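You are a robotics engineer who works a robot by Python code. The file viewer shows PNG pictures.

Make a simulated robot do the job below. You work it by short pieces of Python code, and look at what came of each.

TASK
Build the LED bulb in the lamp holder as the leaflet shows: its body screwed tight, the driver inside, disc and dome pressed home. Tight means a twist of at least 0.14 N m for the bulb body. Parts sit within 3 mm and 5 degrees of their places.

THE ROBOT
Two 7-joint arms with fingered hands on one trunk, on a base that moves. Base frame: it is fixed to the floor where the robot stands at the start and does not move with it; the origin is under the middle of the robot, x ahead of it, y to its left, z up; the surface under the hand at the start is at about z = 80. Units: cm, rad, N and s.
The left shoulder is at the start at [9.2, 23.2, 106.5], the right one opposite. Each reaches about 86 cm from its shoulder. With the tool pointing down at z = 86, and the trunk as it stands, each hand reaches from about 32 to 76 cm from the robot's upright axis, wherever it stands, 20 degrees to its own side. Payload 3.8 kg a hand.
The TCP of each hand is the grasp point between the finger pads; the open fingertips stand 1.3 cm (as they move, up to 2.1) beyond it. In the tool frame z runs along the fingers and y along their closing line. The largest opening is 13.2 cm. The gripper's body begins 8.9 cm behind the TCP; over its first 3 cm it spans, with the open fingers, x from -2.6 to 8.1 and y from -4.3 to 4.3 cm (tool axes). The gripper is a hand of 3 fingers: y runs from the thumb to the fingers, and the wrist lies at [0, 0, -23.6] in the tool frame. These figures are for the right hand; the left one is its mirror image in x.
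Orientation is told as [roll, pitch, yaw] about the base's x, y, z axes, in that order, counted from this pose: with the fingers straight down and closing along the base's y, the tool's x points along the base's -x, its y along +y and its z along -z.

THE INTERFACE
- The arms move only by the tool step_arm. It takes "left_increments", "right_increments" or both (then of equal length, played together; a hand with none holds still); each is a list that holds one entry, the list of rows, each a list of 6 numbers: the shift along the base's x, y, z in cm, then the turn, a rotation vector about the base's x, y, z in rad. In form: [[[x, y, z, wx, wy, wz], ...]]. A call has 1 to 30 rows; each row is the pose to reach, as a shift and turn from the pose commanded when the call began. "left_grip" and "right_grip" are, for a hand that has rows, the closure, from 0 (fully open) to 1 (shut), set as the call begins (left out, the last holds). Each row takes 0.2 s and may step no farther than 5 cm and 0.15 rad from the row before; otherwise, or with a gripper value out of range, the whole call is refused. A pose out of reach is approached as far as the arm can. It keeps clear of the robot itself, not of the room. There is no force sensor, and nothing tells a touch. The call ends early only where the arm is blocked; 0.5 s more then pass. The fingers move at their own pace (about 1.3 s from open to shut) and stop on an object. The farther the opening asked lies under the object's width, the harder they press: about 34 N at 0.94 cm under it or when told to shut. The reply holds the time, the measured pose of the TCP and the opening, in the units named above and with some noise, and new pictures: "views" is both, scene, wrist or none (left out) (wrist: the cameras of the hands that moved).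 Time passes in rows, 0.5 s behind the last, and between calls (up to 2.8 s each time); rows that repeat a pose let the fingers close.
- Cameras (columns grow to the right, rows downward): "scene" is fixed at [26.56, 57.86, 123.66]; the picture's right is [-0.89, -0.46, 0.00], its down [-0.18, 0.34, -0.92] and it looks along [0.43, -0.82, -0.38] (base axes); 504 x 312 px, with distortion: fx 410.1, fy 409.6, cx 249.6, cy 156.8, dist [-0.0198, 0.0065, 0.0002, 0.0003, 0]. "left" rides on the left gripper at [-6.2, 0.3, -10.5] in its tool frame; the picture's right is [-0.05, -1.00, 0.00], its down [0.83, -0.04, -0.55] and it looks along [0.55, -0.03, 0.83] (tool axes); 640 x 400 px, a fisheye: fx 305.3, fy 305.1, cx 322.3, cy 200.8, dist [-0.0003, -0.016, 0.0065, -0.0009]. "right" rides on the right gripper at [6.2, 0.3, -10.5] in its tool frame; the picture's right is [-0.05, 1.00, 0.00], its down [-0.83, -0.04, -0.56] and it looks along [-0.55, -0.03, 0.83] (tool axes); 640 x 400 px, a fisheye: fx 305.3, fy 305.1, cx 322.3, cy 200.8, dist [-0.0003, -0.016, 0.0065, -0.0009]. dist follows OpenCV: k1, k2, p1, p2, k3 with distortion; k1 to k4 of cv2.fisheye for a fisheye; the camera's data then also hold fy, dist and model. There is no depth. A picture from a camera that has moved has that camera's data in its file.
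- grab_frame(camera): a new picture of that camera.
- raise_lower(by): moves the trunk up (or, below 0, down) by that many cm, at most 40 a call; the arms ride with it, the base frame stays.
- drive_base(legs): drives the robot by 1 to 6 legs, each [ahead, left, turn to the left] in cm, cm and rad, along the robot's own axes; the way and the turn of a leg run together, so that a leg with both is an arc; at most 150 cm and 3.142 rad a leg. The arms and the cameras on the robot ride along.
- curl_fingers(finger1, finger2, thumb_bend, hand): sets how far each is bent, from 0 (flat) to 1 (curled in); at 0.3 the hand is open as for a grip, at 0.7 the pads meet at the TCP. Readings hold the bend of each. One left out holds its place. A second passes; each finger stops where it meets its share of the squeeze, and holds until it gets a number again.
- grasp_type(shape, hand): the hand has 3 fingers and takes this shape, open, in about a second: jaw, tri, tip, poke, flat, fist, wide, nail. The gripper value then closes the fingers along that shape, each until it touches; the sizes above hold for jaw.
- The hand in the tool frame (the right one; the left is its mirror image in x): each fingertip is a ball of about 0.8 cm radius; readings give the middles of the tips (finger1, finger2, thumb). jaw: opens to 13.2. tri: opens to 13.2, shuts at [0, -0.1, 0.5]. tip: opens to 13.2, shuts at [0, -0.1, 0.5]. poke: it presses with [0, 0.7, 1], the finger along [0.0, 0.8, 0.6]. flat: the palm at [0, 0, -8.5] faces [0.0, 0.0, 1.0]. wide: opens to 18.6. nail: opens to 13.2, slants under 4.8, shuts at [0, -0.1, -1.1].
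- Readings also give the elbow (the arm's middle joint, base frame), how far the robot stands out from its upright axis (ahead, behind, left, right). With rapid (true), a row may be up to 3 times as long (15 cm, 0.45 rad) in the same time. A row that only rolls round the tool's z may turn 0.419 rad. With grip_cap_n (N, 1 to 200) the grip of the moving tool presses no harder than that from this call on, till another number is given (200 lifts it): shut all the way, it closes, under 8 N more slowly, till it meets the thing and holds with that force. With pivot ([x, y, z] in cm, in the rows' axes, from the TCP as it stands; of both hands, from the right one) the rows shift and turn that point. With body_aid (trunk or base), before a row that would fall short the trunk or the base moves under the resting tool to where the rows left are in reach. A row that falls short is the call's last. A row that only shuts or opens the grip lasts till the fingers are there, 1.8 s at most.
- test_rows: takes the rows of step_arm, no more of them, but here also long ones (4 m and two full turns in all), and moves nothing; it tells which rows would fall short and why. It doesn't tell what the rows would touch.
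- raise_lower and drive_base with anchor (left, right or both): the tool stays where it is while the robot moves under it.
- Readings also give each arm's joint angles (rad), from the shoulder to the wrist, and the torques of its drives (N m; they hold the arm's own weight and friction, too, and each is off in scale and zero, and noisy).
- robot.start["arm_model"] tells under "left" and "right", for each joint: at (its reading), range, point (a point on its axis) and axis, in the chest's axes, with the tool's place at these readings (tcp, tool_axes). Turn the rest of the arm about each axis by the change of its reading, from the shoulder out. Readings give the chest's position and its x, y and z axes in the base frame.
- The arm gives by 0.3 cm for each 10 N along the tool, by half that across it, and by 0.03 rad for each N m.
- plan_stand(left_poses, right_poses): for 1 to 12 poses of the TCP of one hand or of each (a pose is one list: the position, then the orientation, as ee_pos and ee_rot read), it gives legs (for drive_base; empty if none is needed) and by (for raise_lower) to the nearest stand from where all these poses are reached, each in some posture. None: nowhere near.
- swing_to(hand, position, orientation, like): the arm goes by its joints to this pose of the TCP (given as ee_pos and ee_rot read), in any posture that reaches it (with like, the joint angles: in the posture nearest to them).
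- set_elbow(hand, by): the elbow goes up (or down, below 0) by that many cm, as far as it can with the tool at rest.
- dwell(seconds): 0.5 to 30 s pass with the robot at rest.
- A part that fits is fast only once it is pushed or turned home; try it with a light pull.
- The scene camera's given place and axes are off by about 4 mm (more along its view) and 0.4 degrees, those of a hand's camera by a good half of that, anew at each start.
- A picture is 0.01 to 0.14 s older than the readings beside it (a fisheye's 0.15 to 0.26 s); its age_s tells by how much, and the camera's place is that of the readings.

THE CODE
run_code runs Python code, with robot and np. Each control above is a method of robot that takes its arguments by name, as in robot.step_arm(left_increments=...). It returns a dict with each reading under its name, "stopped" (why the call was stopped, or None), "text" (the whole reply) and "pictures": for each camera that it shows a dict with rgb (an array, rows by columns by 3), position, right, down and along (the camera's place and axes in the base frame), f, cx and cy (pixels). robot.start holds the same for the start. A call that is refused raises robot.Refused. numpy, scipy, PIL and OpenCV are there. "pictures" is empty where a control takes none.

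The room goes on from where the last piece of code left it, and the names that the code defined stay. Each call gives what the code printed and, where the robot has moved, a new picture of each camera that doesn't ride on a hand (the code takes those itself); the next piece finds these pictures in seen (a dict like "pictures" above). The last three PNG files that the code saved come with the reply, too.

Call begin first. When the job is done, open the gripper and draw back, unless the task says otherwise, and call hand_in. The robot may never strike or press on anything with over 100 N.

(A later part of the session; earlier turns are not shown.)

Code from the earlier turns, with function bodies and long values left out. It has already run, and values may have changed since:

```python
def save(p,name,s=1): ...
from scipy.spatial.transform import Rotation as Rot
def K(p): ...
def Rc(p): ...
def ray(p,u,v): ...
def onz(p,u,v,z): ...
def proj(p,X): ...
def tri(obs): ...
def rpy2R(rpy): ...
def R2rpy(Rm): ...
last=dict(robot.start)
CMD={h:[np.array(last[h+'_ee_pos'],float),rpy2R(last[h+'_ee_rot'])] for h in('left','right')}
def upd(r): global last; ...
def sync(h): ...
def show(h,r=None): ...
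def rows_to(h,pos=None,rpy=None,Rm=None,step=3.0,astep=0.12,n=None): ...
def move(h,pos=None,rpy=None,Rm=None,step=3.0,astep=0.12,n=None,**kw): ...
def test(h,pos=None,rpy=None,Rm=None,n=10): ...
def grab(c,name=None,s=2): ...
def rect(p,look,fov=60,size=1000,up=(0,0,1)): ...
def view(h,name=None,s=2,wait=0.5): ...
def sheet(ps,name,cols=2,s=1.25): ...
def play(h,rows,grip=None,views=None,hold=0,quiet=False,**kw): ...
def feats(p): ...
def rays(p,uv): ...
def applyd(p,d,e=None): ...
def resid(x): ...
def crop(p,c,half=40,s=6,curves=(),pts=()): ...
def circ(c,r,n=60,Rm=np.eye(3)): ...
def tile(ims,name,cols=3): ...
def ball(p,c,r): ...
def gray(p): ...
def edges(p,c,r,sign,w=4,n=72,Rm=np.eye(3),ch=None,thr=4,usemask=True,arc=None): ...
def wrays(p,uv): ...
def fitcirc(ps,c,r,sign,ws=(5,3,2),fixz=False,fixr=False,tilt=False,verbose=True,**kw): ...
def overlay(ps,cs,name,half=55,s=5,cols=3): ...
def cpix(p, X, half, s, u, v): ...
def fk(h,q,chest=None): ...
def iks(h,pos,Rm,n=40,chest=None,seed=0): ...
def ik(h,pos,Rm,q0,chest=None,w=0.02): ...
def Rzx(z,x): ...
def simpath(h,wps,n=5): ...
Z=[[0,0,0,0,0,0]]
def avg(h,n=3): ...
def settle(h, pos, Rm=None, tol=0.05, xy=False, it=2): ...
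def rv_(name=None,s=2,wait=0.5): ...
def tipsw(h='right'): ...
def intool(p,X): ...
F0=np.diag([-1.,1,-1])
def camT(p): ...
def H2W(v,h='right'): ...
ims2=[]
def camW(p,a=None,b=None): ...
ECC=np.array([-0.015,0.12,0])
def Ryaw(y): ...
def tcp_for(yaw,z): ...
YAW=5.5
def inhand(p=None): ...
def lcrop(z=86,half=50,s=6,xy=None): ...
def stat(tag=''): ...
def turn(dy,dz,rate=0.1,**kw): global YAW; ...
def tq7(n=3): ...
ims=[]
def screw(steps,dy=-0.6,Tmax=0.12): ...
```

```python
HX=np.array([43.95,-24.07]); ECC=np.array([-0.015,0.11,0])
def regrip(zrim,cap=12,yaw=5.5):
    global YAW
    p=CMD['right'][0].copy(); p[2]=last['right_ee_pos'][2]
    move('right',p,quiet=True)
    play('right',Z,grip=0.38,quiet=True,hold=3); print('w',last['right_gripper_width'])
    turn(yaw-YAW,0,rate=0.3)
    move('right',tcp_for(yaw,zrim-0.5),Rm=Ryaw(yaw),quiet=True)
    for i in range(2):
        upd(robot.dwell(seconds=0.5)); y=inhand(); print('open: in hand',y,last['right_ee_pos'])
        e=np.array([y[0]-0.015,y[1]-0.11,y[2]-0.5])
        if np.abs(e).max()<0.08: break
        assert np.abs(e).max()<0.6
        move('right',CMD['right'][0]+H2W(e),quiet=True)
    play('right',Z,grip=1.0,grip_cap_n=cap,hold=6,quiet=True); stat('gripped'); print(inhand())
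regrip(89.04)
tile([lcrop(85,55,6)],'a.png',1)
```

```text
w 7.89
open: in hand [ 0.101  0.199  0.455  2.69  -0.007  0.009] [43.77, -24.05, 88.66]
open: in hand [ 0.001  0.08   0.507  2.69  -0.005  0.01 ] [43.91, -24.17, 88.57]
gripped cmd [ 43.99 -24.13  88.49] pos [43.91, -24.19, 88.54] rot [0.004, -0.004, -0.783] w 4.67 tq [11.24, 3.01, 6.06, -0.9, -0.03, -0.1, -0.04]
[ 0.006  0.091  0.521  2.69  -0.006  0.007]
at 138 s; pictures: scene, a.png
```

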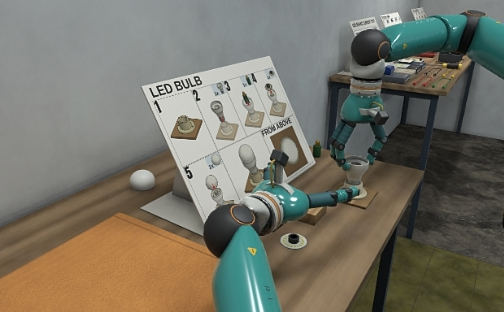

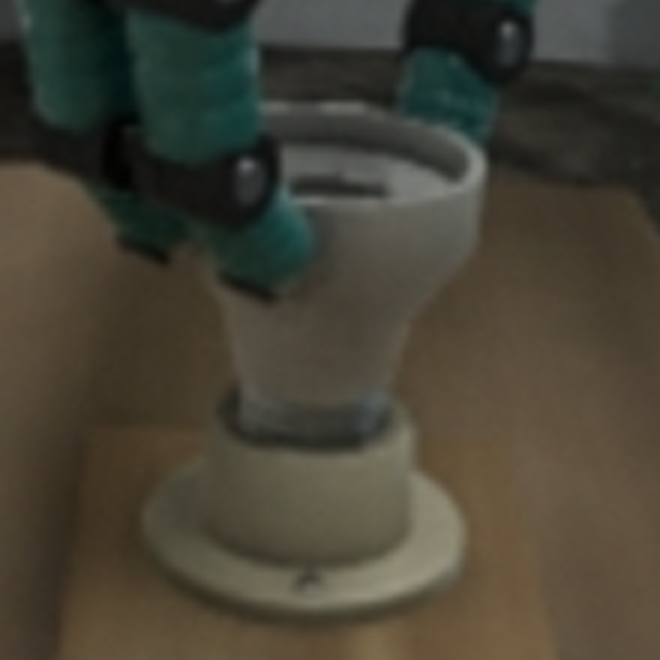

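```python
play('right',Z,grip=1.0,grip_cap_n=6,hold=3,quiet=True); stat()
# centre the commanded pivot on the holder axis
move('right',np.r_[tcp_for(YAW,0)[:2]+[0.04,-0.01],CMD['right'][0][2]-0.08],quiet=True)
screw(9,-0.3,0.09)
```

```text
cmd [ 43.99 -24.13  88.49] pos [43.91, -24.18, 88.56] rot [0.002, -0.004, -0.783] w 4.68 tq [11.58, 2.73, 5.58, -1.05, 0.05, -0.05, -0.06]
yaw 5.2 T [0.0, -0.06] z 88.42 rim 88.96 [ 0.031  0.112  0.538 -0.008 -0.005] j7 -2.536
     cmd [ 43.89 -24.12  88.4 ] pos [43.89, -24.23, 88.42] rot [0.004, 0.004, -1.087] w 4.68 tq [9.64, 2.95, 4.78, -0.31, 0.14, -0.05, -0.06]
yaw 4.9 T [0.01, 0.0] z 88.4 rim 88.95 [ 0.034  0.114  0.553 -0.008 -0.002] j7 -2.236
     cmd [ 43.88 -24.09  88.38] pos [43.88, -24.19, 88.4] rot [0.004, 0.001, -1.384] w 4.68 tq [10.08, 3.03, 4.62, -0.43, 0.16, -0.09, 0.0]
yaw 4.6 T [0.02, -0.03] z 88.41 rim 88.95 [ 0.021  0.11   0.536 -0.004  0.001] j7 -1.939
     cmd [ 43.88 -24.05  88.36] pos [43.89, -23.97, 88.43] rot [0.005, 0.0, -1.681] w 4.68 tq [10.47, 3.21, 5.15, -0.85, 0.06, -0.02, -0.03]
yaw 4.3 T [0.02, -0.04] z 88.42 rim 88.94 [ 0.011  0.12   0.53  -0.005  0.   ] j7 -1.635
     cmd [ 43.9  -24.02  88.35] pos [43.89, -23.95, 88.42] rot [0.004, 0.003, -1.98] w 4.67 tq [10.81, 3.1, 5.07, -0.53, 0.06, 0.04, -0.04]
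yaw 4.0 T [-0.01, -0.02] z 88.4 rim 88.93 [ 0.021  0.122  0.525 -0.004  0.   ] j7 -1.335
     cmd [ 43.92 -24.    88.33] pos [43.91, -23.92, 88.4] rot [0.002, 0.001, -2.285] w 4.67 tq [10.71, 2.14, 5.28, -0.79, 0.11, -0.06, -0.02]
yaw 3.7 T [0.03, -0.01] z 88.5 rim 89.02 [ 0.009  0.121  0.521 -0.005  0.002] j7 -1.04
     cmd [ 43.94 -23.98  88.31] pos [43.86, -24.03, 88.5] rot [0.001, 0.001, -2.58] w 4.67 tq [11.15, 2.98, 5.47, -0.81, 0.03, 0.04, -0.01]
yaw 3.4 T [0.0, -0.02] z 88.33 rim 88.89 [ 0.039  0.111  0.558 -0.005 -0.001] j7 -0.74
     cmd [ 43.98 -23.97  88.29] pos [44.01, -23.97, 88.33] rot [0.0, 0.0, -2.886] w 4.66 tq [10.13, 2.06, 4.75, -0.68, -0.02, -0.07, -0.02]
yaw 3.1 T [0.02, 0.0] z 88.31 rim 88.88 [ 0.01   0.131  0.569 -0.001  0.003] j7 -0.438
     cmd [ 44.01 -23.97  88.28] pos [44.01, -23.94, 88.31] rot [0.003, 0.002, 3.097] w 4.65 tq [10.29, 1.44, 4.7, -0.27, 0.38, -0.27, 0.0]
yaw 2.8 T [0.01, 0.01] z 88.3 rim 88.85 [ 0.029  0.129  0.553 -0.009 -0.002] j7 -0.134
     cmd [ 44.04 -23.98  88.26] pos [44.05, -23.97, 88.29] rot [0.002, 0.003, 2.794] w 4.69 tq [9.86, 1.81, 4.7, -0.39, 0.16, -0.15, 0.01]
at 152 s; pictures: scene, a.png
```

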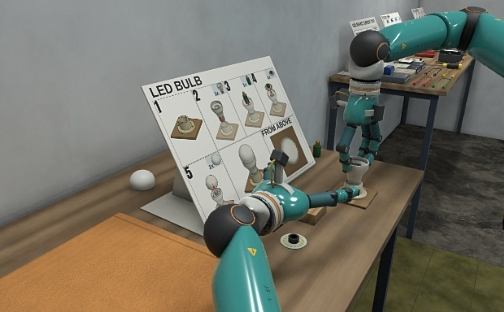

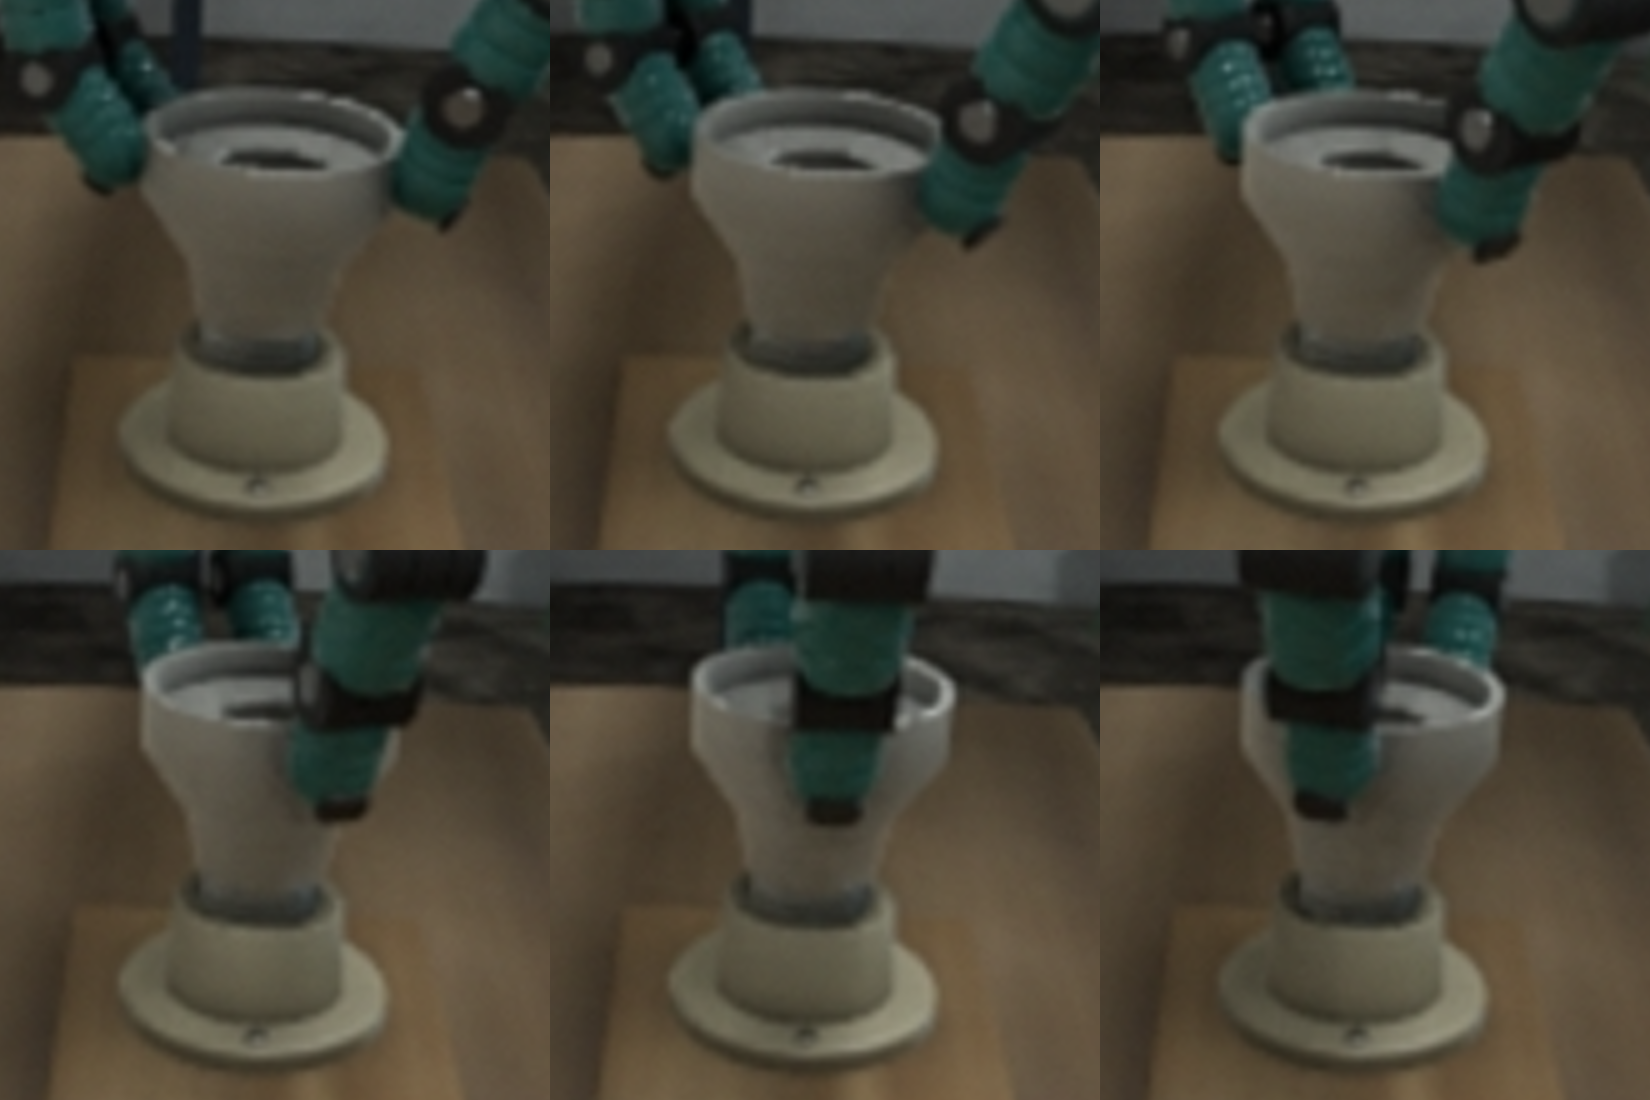

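```python
screw(9,-0.3,0.09)
```

```text
yaw 2.5 T [-0.01, -0.02] z 88.33 rim 88.89 [ 0.042  0.133  0.557 -0.012  0.004] j7 0.155
     cmd [ 44.07 -24.    88.24] pos [44.04, -23.93, 88.33] rot [-0.001, -0.001, 2.5] w 4.69 tq [10.03, 1.46, 4.59, -0.7, 0.12, -0.15, -0.02]
yaw 2.2 T [0.01, -0.02] z 88.32 rim 88.88 [ 0.021  0.119  0.569 -0.005  0.   ] j7 0.457
     cmd [ 44.09 -24.03  88.23] pos [44.06, -23.96, 88.31] rot [0.001, 0.002, 2.197] w 4.69 tq [9.89, 1.46, 4.69, -0.66, 0.14, -0.1, -0.02]
yaw 1.9 T [0.02, -0.04] z 88.3 rim 88.88 [ 0.017  0.118  0.576 -0.005  0.001] j7 0.754
     cmd [ 44.1  -24.06  88.21] pos [44.07, -23.99, 88.3] rot [0.0, 0.001, 1.899] w 4.69 tq [9.65, 1.79, 4.74, -0.44, 0.15, -0.11, -0.04]
yaw 1.6 T [0.01, 0.01] z 88.25 rim 88.83 [ 0.016  0.116  0.583 -0.007 -0.   ] j7 1.052
     cmd [ 44.1  -24.09  88.19] pos [43.99, -23.96, 88.25] rot [-0.001, 0.001, 1.595] w 4.69 tq [9.86, 1.74, 4.63, -0.45, 0.14, -0.22, 0.01]
yaw 1.3 T [0.0, -0.02] z 88.24 rim 88.82 [ 0.052  0.085  0.581 -0.003  0.002] j7 1.351
     cmd [ 44.09 -24.12  88.17] pos [44.07, -24.17, 88.24] rot [-0.001, -0.002, 1.297] w 4.68 tq [9.3, 1.74, 4.25, -0.25, 0.33, 0.16, -0.02]
yaw 1.0 T [-0.04, -0.03] z 88.24 rim 88.8 [ 0.031  0.082  0.558 -0.003  0.001] j7 1.644
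     cmd [ 44.07 -24.15  88.16] pos [44.06, -24.17, 88.25] rot [0.0, 0.002, 1.001] w 4.72 tq [10.64, 1.97, 5.2, -0.63, 0.19, -0.16, -0.03]
yaw 0.7 T [0.04, -0.01] z 88.21 rim 88.79 [ 0.051  0.094  0.585 -0.005  0.005] j7 1.944
     cmd [ 44.05 -24.17  88.14] pos [44.03, -24.2, 88.21] rot [0.004, -0.004, 0.698] w 4.72 tq [10.22, 2.07, 4.76, -0.55, 0.16, 0.08, -0.01]
yaw 0.4 T [-0.03, -0.04] z 88.07 rim 88.66 [ 0.043  0.098  0.589 -0.004  0.002] j7 2.248
     cmd [ 44.02 -24.19  88.12] pos [43.92, -24.13, 88.07] rot [0.001, -0.002, 0.397] w 4.75 tq [10.23, 1.91, 4.96, -0.7, -0.01, 0.0, -0.04]
yaw 0.1 T [-0.03, -0.05] z 88.06 rim 88.65 [ 0.046  0.1    0.591 -0.007  0.002] j7 2.538
     cmd [ 43.99 -24.19  88.11] pos [43.9, -24.13, 88.05] rot [0.005, 0.0, 0.103] w 4.75 tq [10.13, 1.94, 4.68, -0.83, 0.03, -0.03, -0.05]
at 165 s; pictures: scene, a.png
```

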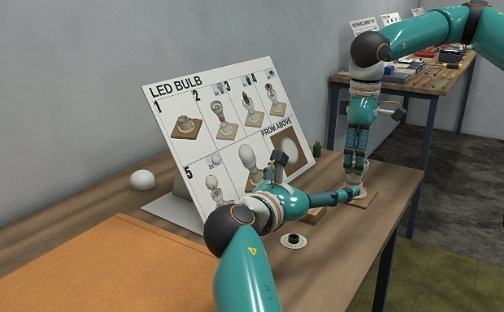

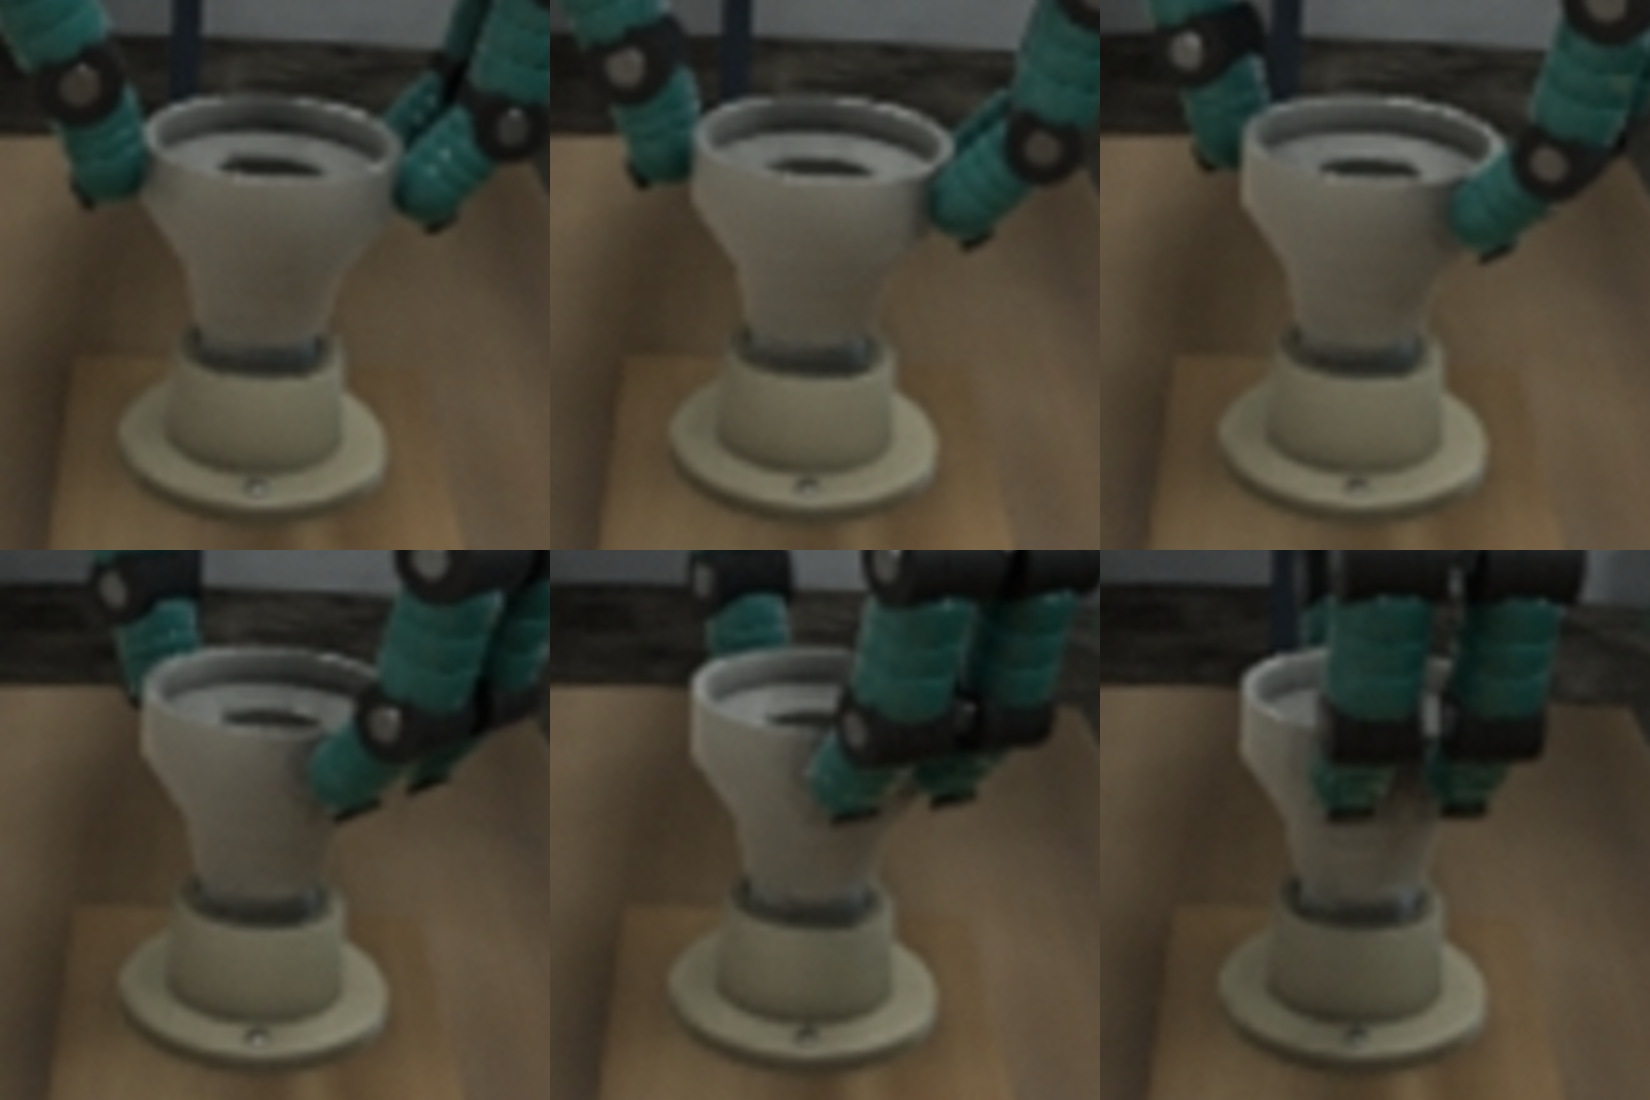

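```python
regrip(88.7,cap=6)
move('right',np.r_[tcp_for(YAW,0)[:2]+[0.04,-0.01],CMD['right'][0][2]-0.05],quiet=True)
screw(9,-0.3,0.09)
```

```text
w 8.11
open: in hand [ 0.089  0.193  0.647  2.69  -0.004  0.005] [43.84, -24.13, 88.24]
open: in hand [ 0.087  0.193  0.438  2.69  -0.005  0.004] [43.65, -24.12, 88.28]
gripped cmd [ 44.08 -24.12  88.29] pos [44.09, -24.14, 88.29] rot [-0.001, 0.002, -0.787] w 4.64 tq [10.89, 3.47, 5.38, -0.62, 0.07, 0.12, -0.05]
[-0.1    0.073  0.513  2.69  -0.004 -0.   ]
yaw 5.2 T [0.01, -0.02] z 88.26 rim 88.76 [-0.055  0.118  0.501 -0.     0.003] j7 -2.532
     cmd [ 43.89 -24.12  88.22] pos [43.85, -24.08, 88.26] rot [-0.001, -0.002, -1.085] w 4.59 tq [10.57, 3.29, 5.22, 0.05, 0.76, 0.14, -0.02]
yaw 4.9 T [-0.06, -0.04] z 88.26 rim 88.76 [-0.058  0.146  0.491 -0.006 -0.001] j7 -2.234
     cmd [ 43.88 -24.09  88.2 ] pos [43.83, -24.15, 88.26] rot [0.005, -0.002, -1.387] w 4.59 tq [10.22, 2.15, 5.11, -0.2, 0.72, 0.08, -0.04]
yaw 4.6 T [-0.03, 0.0] z 88.21 rim 88.72 [-0.045  0.128  0.515 -0.004 -0.001] j7 -1.934
     cmd [ 43.88 -24.05  88.18] pos [43.83, -24.17, 88.21] rot [0.003, 0.001, -1.685] w 4.59 tq [10.65, 2.27, 5.32, -0.14, 0.55, -0.4, 0.0]
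yaw 4.3 T [0.0, 0.02] z 88.2 rim 88.7 [-0.052  0.136  0.498 -0.002 -0.004] j7 -1.635
     cmd [ 43.9  -24.02  88.17] pos [43.81, -24.14, 88.21] rot [-0.001, 0.003, -1.983] w 4.59 tq [10.72, 2.3, 5.6, -0.26, 0.68, -0.46, 0.02]
yaw 4.0 T [0.04, -0.05] z 88.19 rim 88.69 [-0.036  0.091  0.497 -0.007 -0.001] j7 -1.333
     cmd [ 43.92 -24.    88.15] pos [43.88, -24.0, 88.19] rot [0.005, 0.0, -2.286] w 4.58 tq [11.51, 2.25, 5.96, -1.11, -0.18, -0.65, -0.05]
yaw 3.7 T [0.03, -0.05] z 88.18 rim 88.67 [-0.034  0.092  0.492 -0.003  0.001] j7 -1.037
     cmd [ 43.94 -23.98  88.13] pos [43.89, -23.97, 88.18] rot [-0.001, -0.001, -2.584] w 4.58 tq [11.78, 2.23, 6.03, -1.23, -0.24, -0.59, -0.05]
yaw 3.4 T [0.0, 0.0] z 88.16 rim 88.65 [-0.027  0.103  0.492 -0.006  0.001] j7 -0.737
     cmd [ 43.98 -23.97  88.11] pos [43.91, -23.94, 88.16] rot [0.004, -0.001, -2.885] w 4.58 tq [11.46, 1.89, 6.13, -1.11, -0.21, -0.61, 0.0]
yaw 3.1 T [0.0, -0.06] z 88.0 rim 88.49 [-0.029  0.107  0.489 -0.006 -0.001] j7 -0.433
     cmd [ 44.01 -23.97  88.1 ] pos [43.96, -23.85, 88.0] rot [0.004, 0.002, 3.096] w 4.58 tq [11.58, 2.28, 6.28, -1.36, -0.35, -0.59, -0.06]
yaw 2.8 T [0.01, -0.05] z 87.98 rim 88.46 [-0.044  0.101  0.473 -0.003 -0.005] j7 -0.136
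     cmd [ 44.04 -23.98  88.08] pos [43.96, -23.85, 87.98] rot [0.0, 0.004, 2.8] w 4.58 tq [11.43, 2.0, 5.92, -1.18, -0.17, -0.29, -0.05]
at 191 s; pictures: scene, a.png
```

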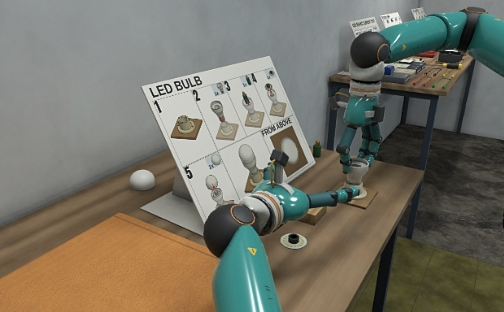

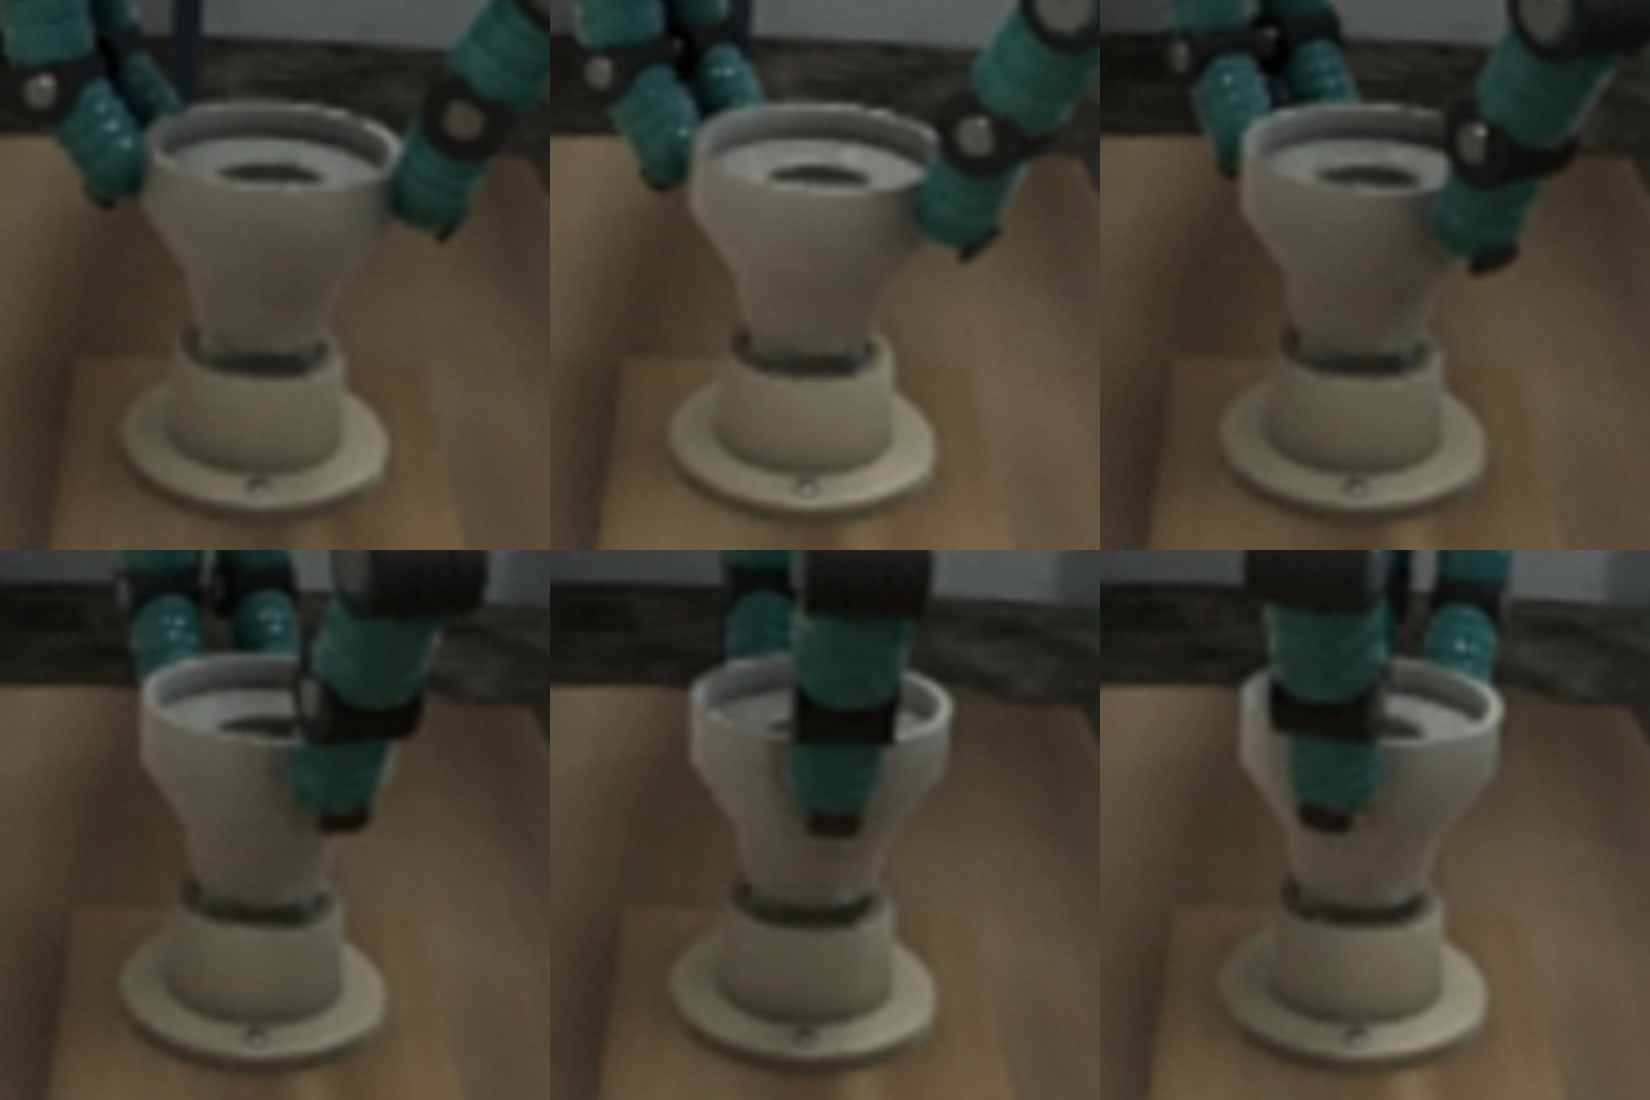

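```python
move('right',CMD['right'][0]+[0,0,-0.08],quiet=True)
screw(9,-0.3,0.07)
```

```text
yaw 2.5 T [0.01, -0.03] z 88.03 rim 88.54 [-0.036  0.129  0.51  -0.011  0.007] j7 0.159
     cmd [ 44.07 -24.    87.98] pos [43.99, -23.87, 88.03] rot [0.002, -0.006, 2.494] w 4.58 tq [11.21, 1.96, 5.79, -1.1, -0.22, -0.72, -0.03]
yaw 2.2 T [0.01, -0.02] z 88.0 rim 88.54 [-0.06   0.086  0.539 -0.006  0.007] j7 0.454
     cmd [ 44.09 -24.03  87.97] pos [43.99, -23.9, 88.0] rot [0.002, -0.005, 2.197] w 4.58 tq [10.11, 1.72, 4.86, -0.77, -0.03, -0.05, -0.02]
yaw 1.9 T [-0.03, -0.11] z 87.82 rim 88.37 [-0.056  0.076  0.551 -0.005 -0.003] j7 0.752
     cmd [ 44.1  -24.06  87.95] pos [44.12, -24.04, 87.81] rot [0.003, 0.002, 1.9] w 4.68 tq [10.07, 1.36, 4.89, -1.38, -0.06, 0.09, -0.11]
yaw 1.6 T [-0.02, -0.09] z 87.82 rim 88.36 [-0.027  0.064  0.542 -0.008  0.   ] j7 1.047
     cmd [ 44.1  -24.09  87.93] pos [44.14, -24.09, 87.82] rot [0.001, -0.002, 1.598] w 4.7 tq [10.74, 3.14, 5.25, -1.39, -0.43, 0.37, -0.09]
yaw 1.3 T [0.04, -0.03] z 87.9 rim 88.48 [-0.025  0.064  0.57  -0.005 -0.005] j7 1.349
     cmd [ 44.09 -24.12  87.91] pos [44.03, -24.19, 87.9] rot [0.002, 0.002, 1.299] w 4.73 tq [9.5, 2.34, 4.34, -1.15, -0.33, 0.47, -0.03]
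yaw 1.0 T [-0.02, -0.02] z 87.91 rim 88.45 [-0.012  0.051  0.544 -0.007 -0.005] j7 1.644
     cmd [ 44.07 -24.15  87.9 ] pos [44.01, -24.21, 87.91] rot [0.006, 0.001, 0.997] w 4.74 tq [9.96, 2.24, 4.64, -0.4, 0.3, 0.58, -0.02]
yaw 0.7 T [0.14, 0.1] z 87.82 rim 88.42 [ 0.028  0.037  0.604 -0.004  0.001] j7 1.941
     cmd [ 44.05 -24.17  87.88] pos [43.93, -24.19, 87.82] rot [0.003, 0.0, 0.704] w 4.72 tq [9.57, 1.67, 4.06, -0.36, 0.36, 0.43, 0.1]
torque up
at 201 s; pictures: scene, a.png
```

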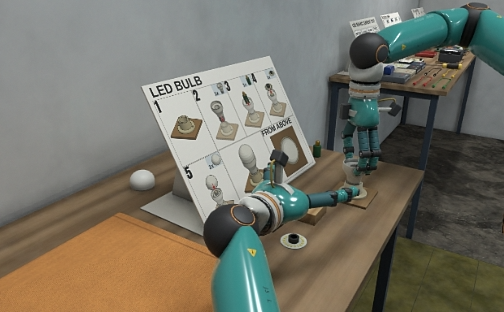

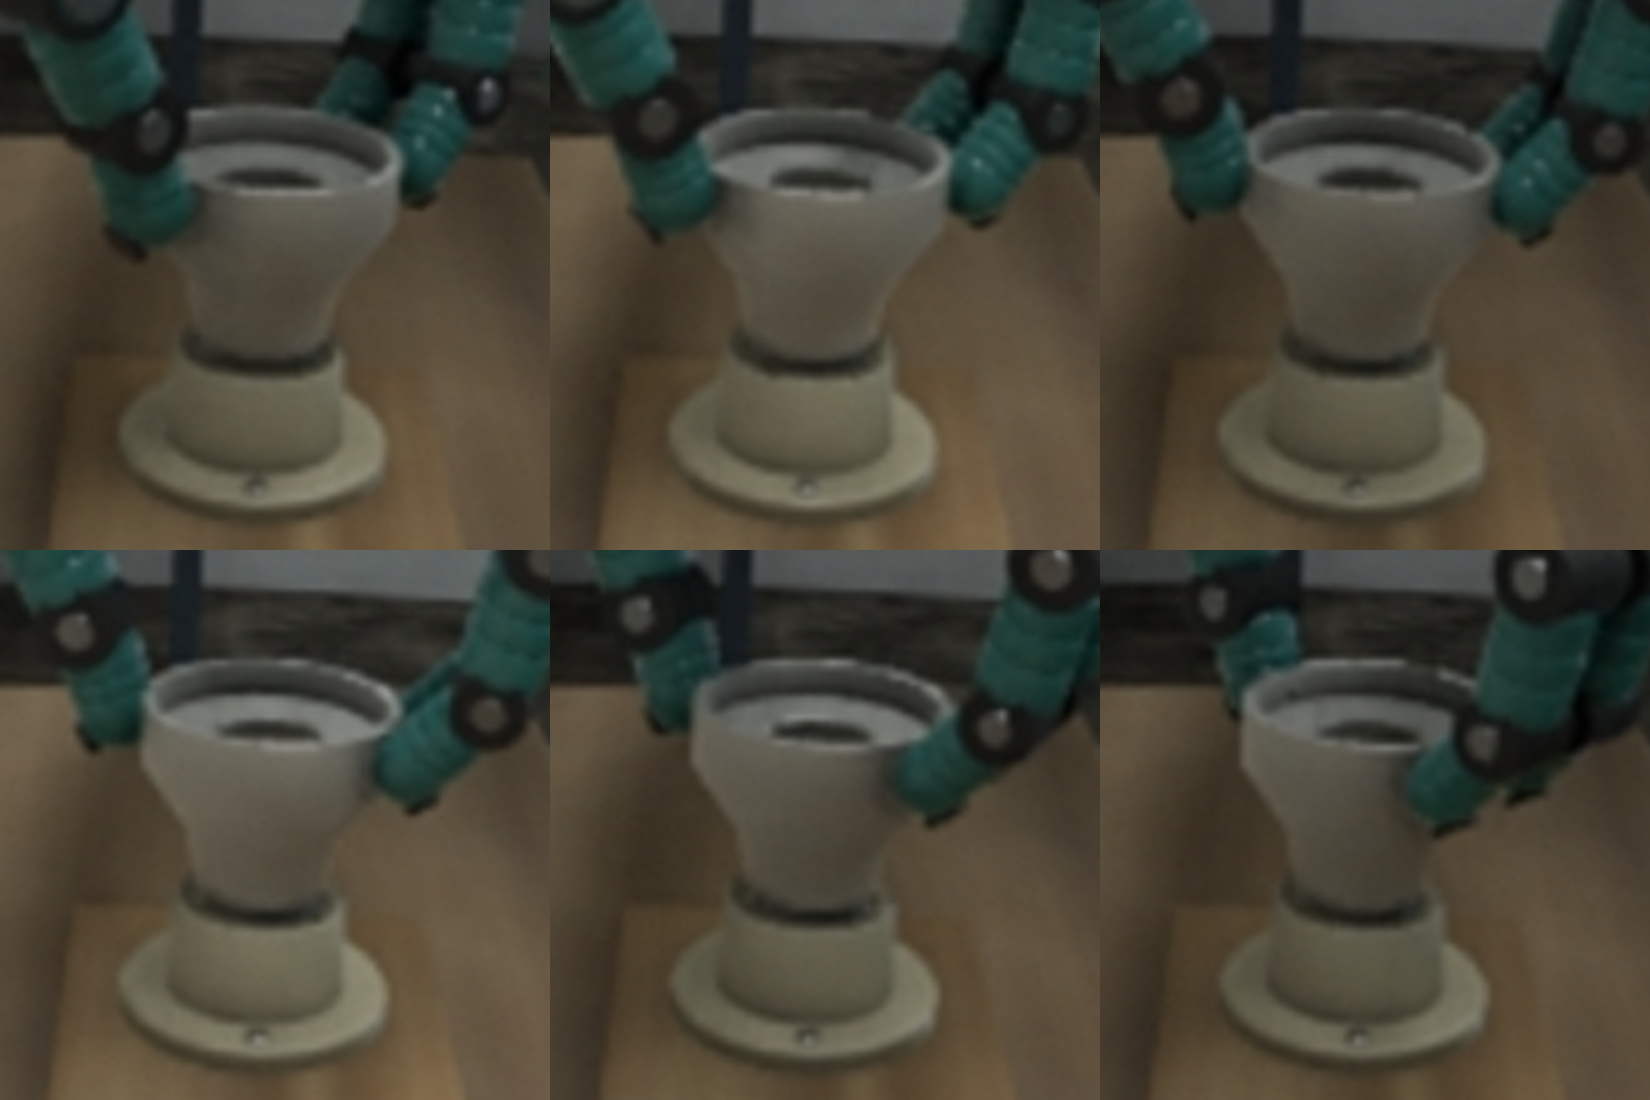

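```python
T,z,a=tq7(8); print(round(T,3),a)
for k in range(4):
    turn(-0.05,0); T,z,a=tq7(6); print(round(YAW,2),round(T,3),a,last['right_ee_rot'],last['right_fingertips'],inhand())
    if T>0.2: break
tile([lcrop(85,55,6)],'a.png',1)
```

```text
0.115 [0.1, 0.13, 0.14, 0.1, 0.1, 0.1, 0.14, 0.11]
0.65 0.142 [0.13, 0.11, 0.15, 0.15, 0.15, 0.16] [0.002, 0.004, 0.655] [[1.22, 3.14, 0.47], [-1.24, 3.14, 0.57], [-0.11, -3.29, 0.4]] [ 0.013  0.036  0.589  2.69  -0.006 -0.003]
0.6 0.143 [0.18, 0.16, 0.12, 0.15, 0.13, 0.12] [0.003, 0.003, 0.603] [[1.14, 3.16, 0.57], [-1.24, 3.14, 0.57], [-0.11, -3.29, 0.4]] [ 0.066  0.023  0.582  2.69  -0.004 -0.003]
0.55 0.177 [0.2, 0.18, 0.18, 0.18, 0.14, 0.18] [0.005, 0.001, 0.558] [[1.25, 2.97, 0.48], [-1.24, 3.14, 0.57], [-0.11, -3.29, 0.4]] [ 0.053  0.025  0.609  2.69  -0.005 -0.003]
0.5 0.195 [0.24, 0.21, 0.18, 0.19, 0.19, 0.16] [0.004, 0.002, 0.508] [[1.25, 2.97, 0.48], [-1.24, 3.14, 0.57], [-0.11, -3.29, 0.4]] [ 0.065  0.029  0.633  2.69  -0.007 -0.001]
at 217 s; pictures: scene, a.png
```

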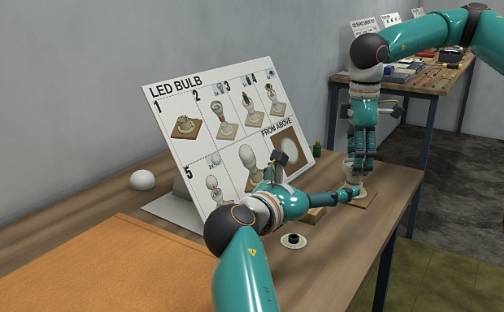

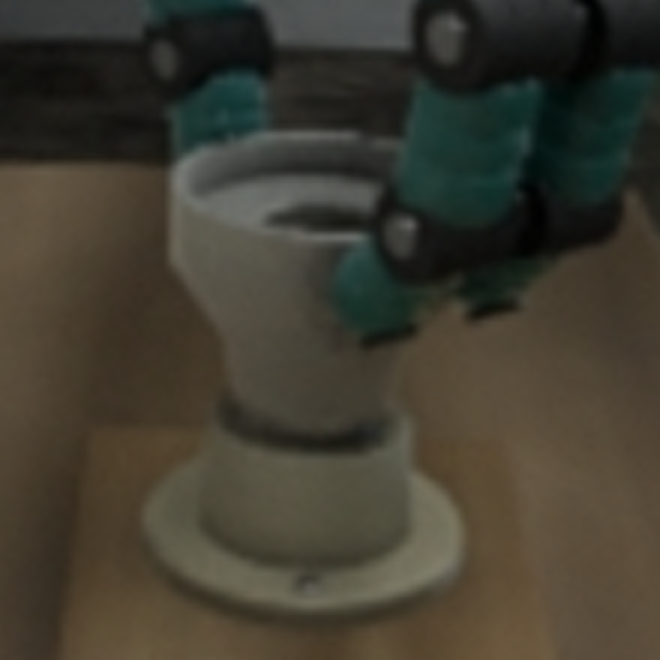

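```python
turn(-0.06,0); T,z,a=tq7(8); print(round(YAW,2),round(T,3),a)
play('right',Z,grip=0.38,quiet=True,hold=3); print('w',last['right_gripper_width'])
T0,z,a=tq7(8); print('unloaded',round(T0,3),a,'net',round(T-T0,3))
move('right',[43.95,-24.07,95],step=1.5)
vs=[]
for yaw in [0.44,1.57,3.14]:
    move('right',[43.95,-24.07,95],Rm=Ryaw(yaw),astep=0.25,quiet=True); a,b=avg('right',2); vs.append(camW(view('right',wait=0),a,b))
YAW=3.14
rimH=fitcirc(vs,[43.95,-24.07,88.45],2.69,-1,ws=(4,2,2),tilt=True)
boreH=fitcirc(vs,[43.95,-24.07,87.55],1.136,1,ws=(4,2,2))
overlay(vs,[rimH,boreH],'a.png',70,4)
tile([lcrop(85,55,6)],'b.png',1)
```

```text
0.44 0.206 [0.21, 0.21, 0.19, 0.19, 0.19, 0.23, 0.21, 0.22]
w 7.99
unloaded -0.05 [-0.07, -0.02, -0.02, -0.04, -0.05, -0.06, -0.07, -0.07] net 0.256
right t 228.1 pos [43.85, -23.97, 94.86] rot [0.005, 0.0, 0.438] w 7.99 stopped None | cmd [ 43.95 -24.07  95.  ] [0.   0.   0.44]
view 28 [ 43.85 -23.98  94.83] [0.003, 0.002, 0.438] cam [ 38.11 -26.5  105.42]
view 29 [ 43.98 -24.06  94.86] [-0.001, -0.004, 1.57] cam [ 43.62 -30.31 105.43]
view 30 [ 43.94 -24.05  94.88] [-0.003, 0.0, 3.138] cam [ 50.15 -24.46 105.39]
c [ 44.071 -24.097  88.331] r 2.699 tilt [ 0.002 -0.003] n 216 mad 0.019
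c [ 44.053 -24.062  87.367] r 1.161 tilt [0. 0.] n 216 mad 0.034
at 235 s; pictures: scene, a.png, b.png
```

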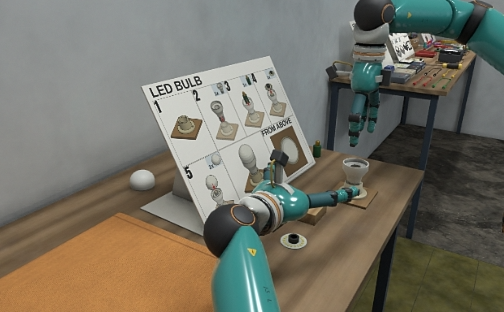

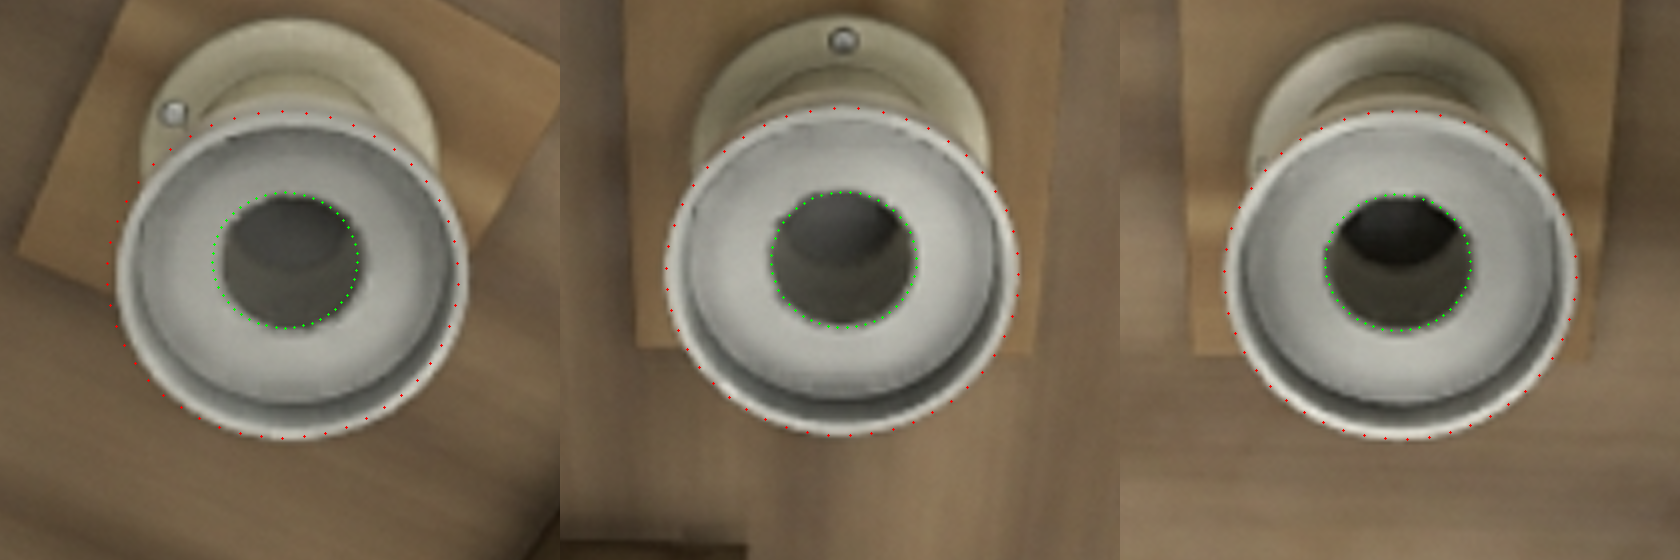

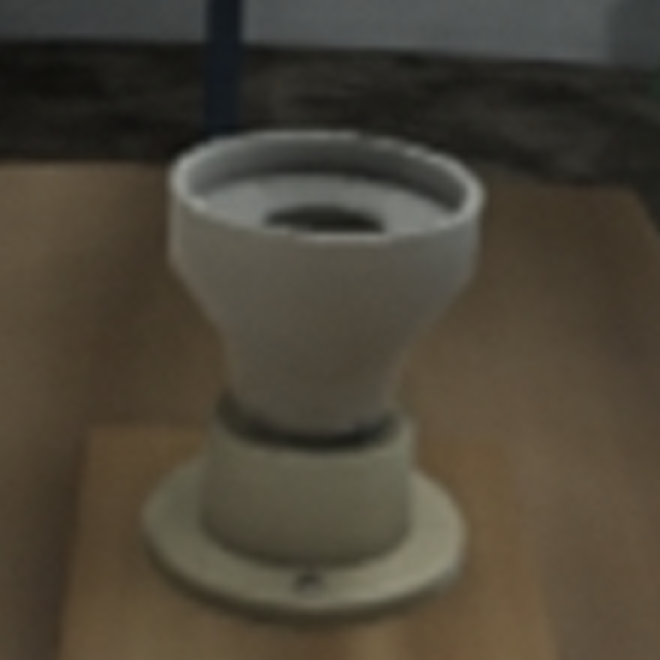

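```python
move('right',[46,-13,95],Rm=Ryaw(1.57),astep=0.2,grip=0.5)
move('right',[46,-13,92],Rm=Ryaw(1.57))
ims=[];ims2=[]
for shape in ['jaw','tip','nail']:
    upd(robot.grasp_type(shape=shape,hand='right'))
    for g in [0.75,0.9]:
        play('right',Z,grip=g,quiet=True,hold=3,grip_cap_n=10)
        print(shape,g,last['right_gripper_width'],last['right_fingertips'],last['right_bend'])
        pl=grab('left'); pr=grab('right')
        ims.append(crop(pl,proj(pl,CMD['right'][0]+[0,0,1])[0],70,4,[ball(pl,t,.8) for t in tipsw()]))
        t=camT(pr); ims2.append(crop(t,proj(t,[0,0,0])[0],90,3,[ball(t,F0@np.array(c),.8) for c in last['right_fingertips']]))
tile(ims,'a.png',3); tile(ims2,'b.png',3)
```

```text
Traceback (most recent call last):
  File "code43", line 2, in <module>
    move('right',[46,-13,95],Rm=Ryaw(1.57),astep=0.2,grip=0.5)
    ~~~~^^^^^^^^^^^^^^^^^^^^^^^^^^^^^^^^^^^^^^^^^^^^^^^^^^^^^^
  File "code3", line 45, in move
    return play(h,rows,**kw)
  File "code9", line 8, in play
    r=upd(robot.step_arm(**a,**kw))
          ~~~~~~~~~~~~~~^^^^^^^^^^
Refused: row 1 steps farther than a row can; nothing moved
at 235 s; pictures: scene
```

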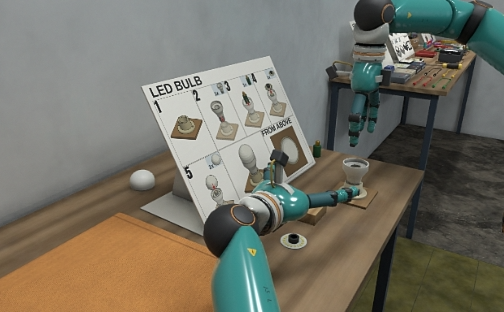

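```python
move('right',[46,-13,95],Rm=Ryaw(1.57),astep=0.14,grip=0.5)
move('right',[46,-13,92],Rm=Ryaw(1.57))
ims=[];ims2=[]
for shape in ['jaw','tip','nail']:
    upd(robot.grasp_type(shape=shape,hand='right'))
    for g in [0.75,0.9]:
        play('right',Z,grip=g,quiet=True,hold=3,grip_cap_n=10)
        print(shape,g,last['right_gripper_width'],last['right_fingertips'],last['right_bend'])
        pl=grab('left'); pr=grab('right')
        ims.append(crop(pl,proj(pl,CMD['right'][0]+[0,0,1])[0],70,4,[ball(pl,t,.8) for t in tipsw()]))
        t=camT(pr); ims2.append(crop(t,proj(t,[0,0,0])[0],90,3,[ball(t,F0@np.array(c),.8) for c in last['right_fingertips']]))
tile(ims,'a.png',3); tile(ims2,'b.png',3)
```

```text
right t 237.3 pos [46.01, -12.95, 94.92] rot [0.0, 0.004, 1.565] w 6.55 stopped None | cmd [ 46. -13.  95.] [0.   0.   1.57]
right t 238.0 pos [45.94, -12.9, 91.87] rot [0.002, 0.003, 1.567] w 6.55 stopped None | cmd [ 46. -13.  92.] [0.   0.   1.57]
jaw 0.75 3.31 [[1.24, 2.43, 0.55], [-1.18, 2.32, 0.5], [-0.02, -2.52, 0.38]] [0.61, 0.6, 0.6]
jaw 0.9 1.34 [[1.2, 1.37, 0.56], [-1.21, 1.39, 0.5], [-0.04, -1.48, 0.37]] [0.67, 0.66, 0.66]
tip 0.75 3.31 [[1.18, 2.46, 0.53], [-1.19, 2.38, 0.48], [-0.03, -2.61, 0.43]] [0.6, 0.61, 0.6]
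tip 0.9 1.21 [[1.18, 1.53, 0.49], [-1.21, 1.5, 0.61], [0.09, -1.46, 0.29]] [0.66, 0.66, 0.66]
nail 0.75 3.39 [[1.25, 2.34, -1.03], [-1.21, 2.41, -1.09], [0.04, -2.63, -1.11]] [0.65, 0.65, 0.49]
nail 0.9 1.42 [[1.16, 1.52, -1.08], [-1.19, 1.48, -1.1], [-0.01, -1.58, -1.24]] [0.71, 0.72, 0.55]
at 254 s; pictures: scene, a.png, b.png
```

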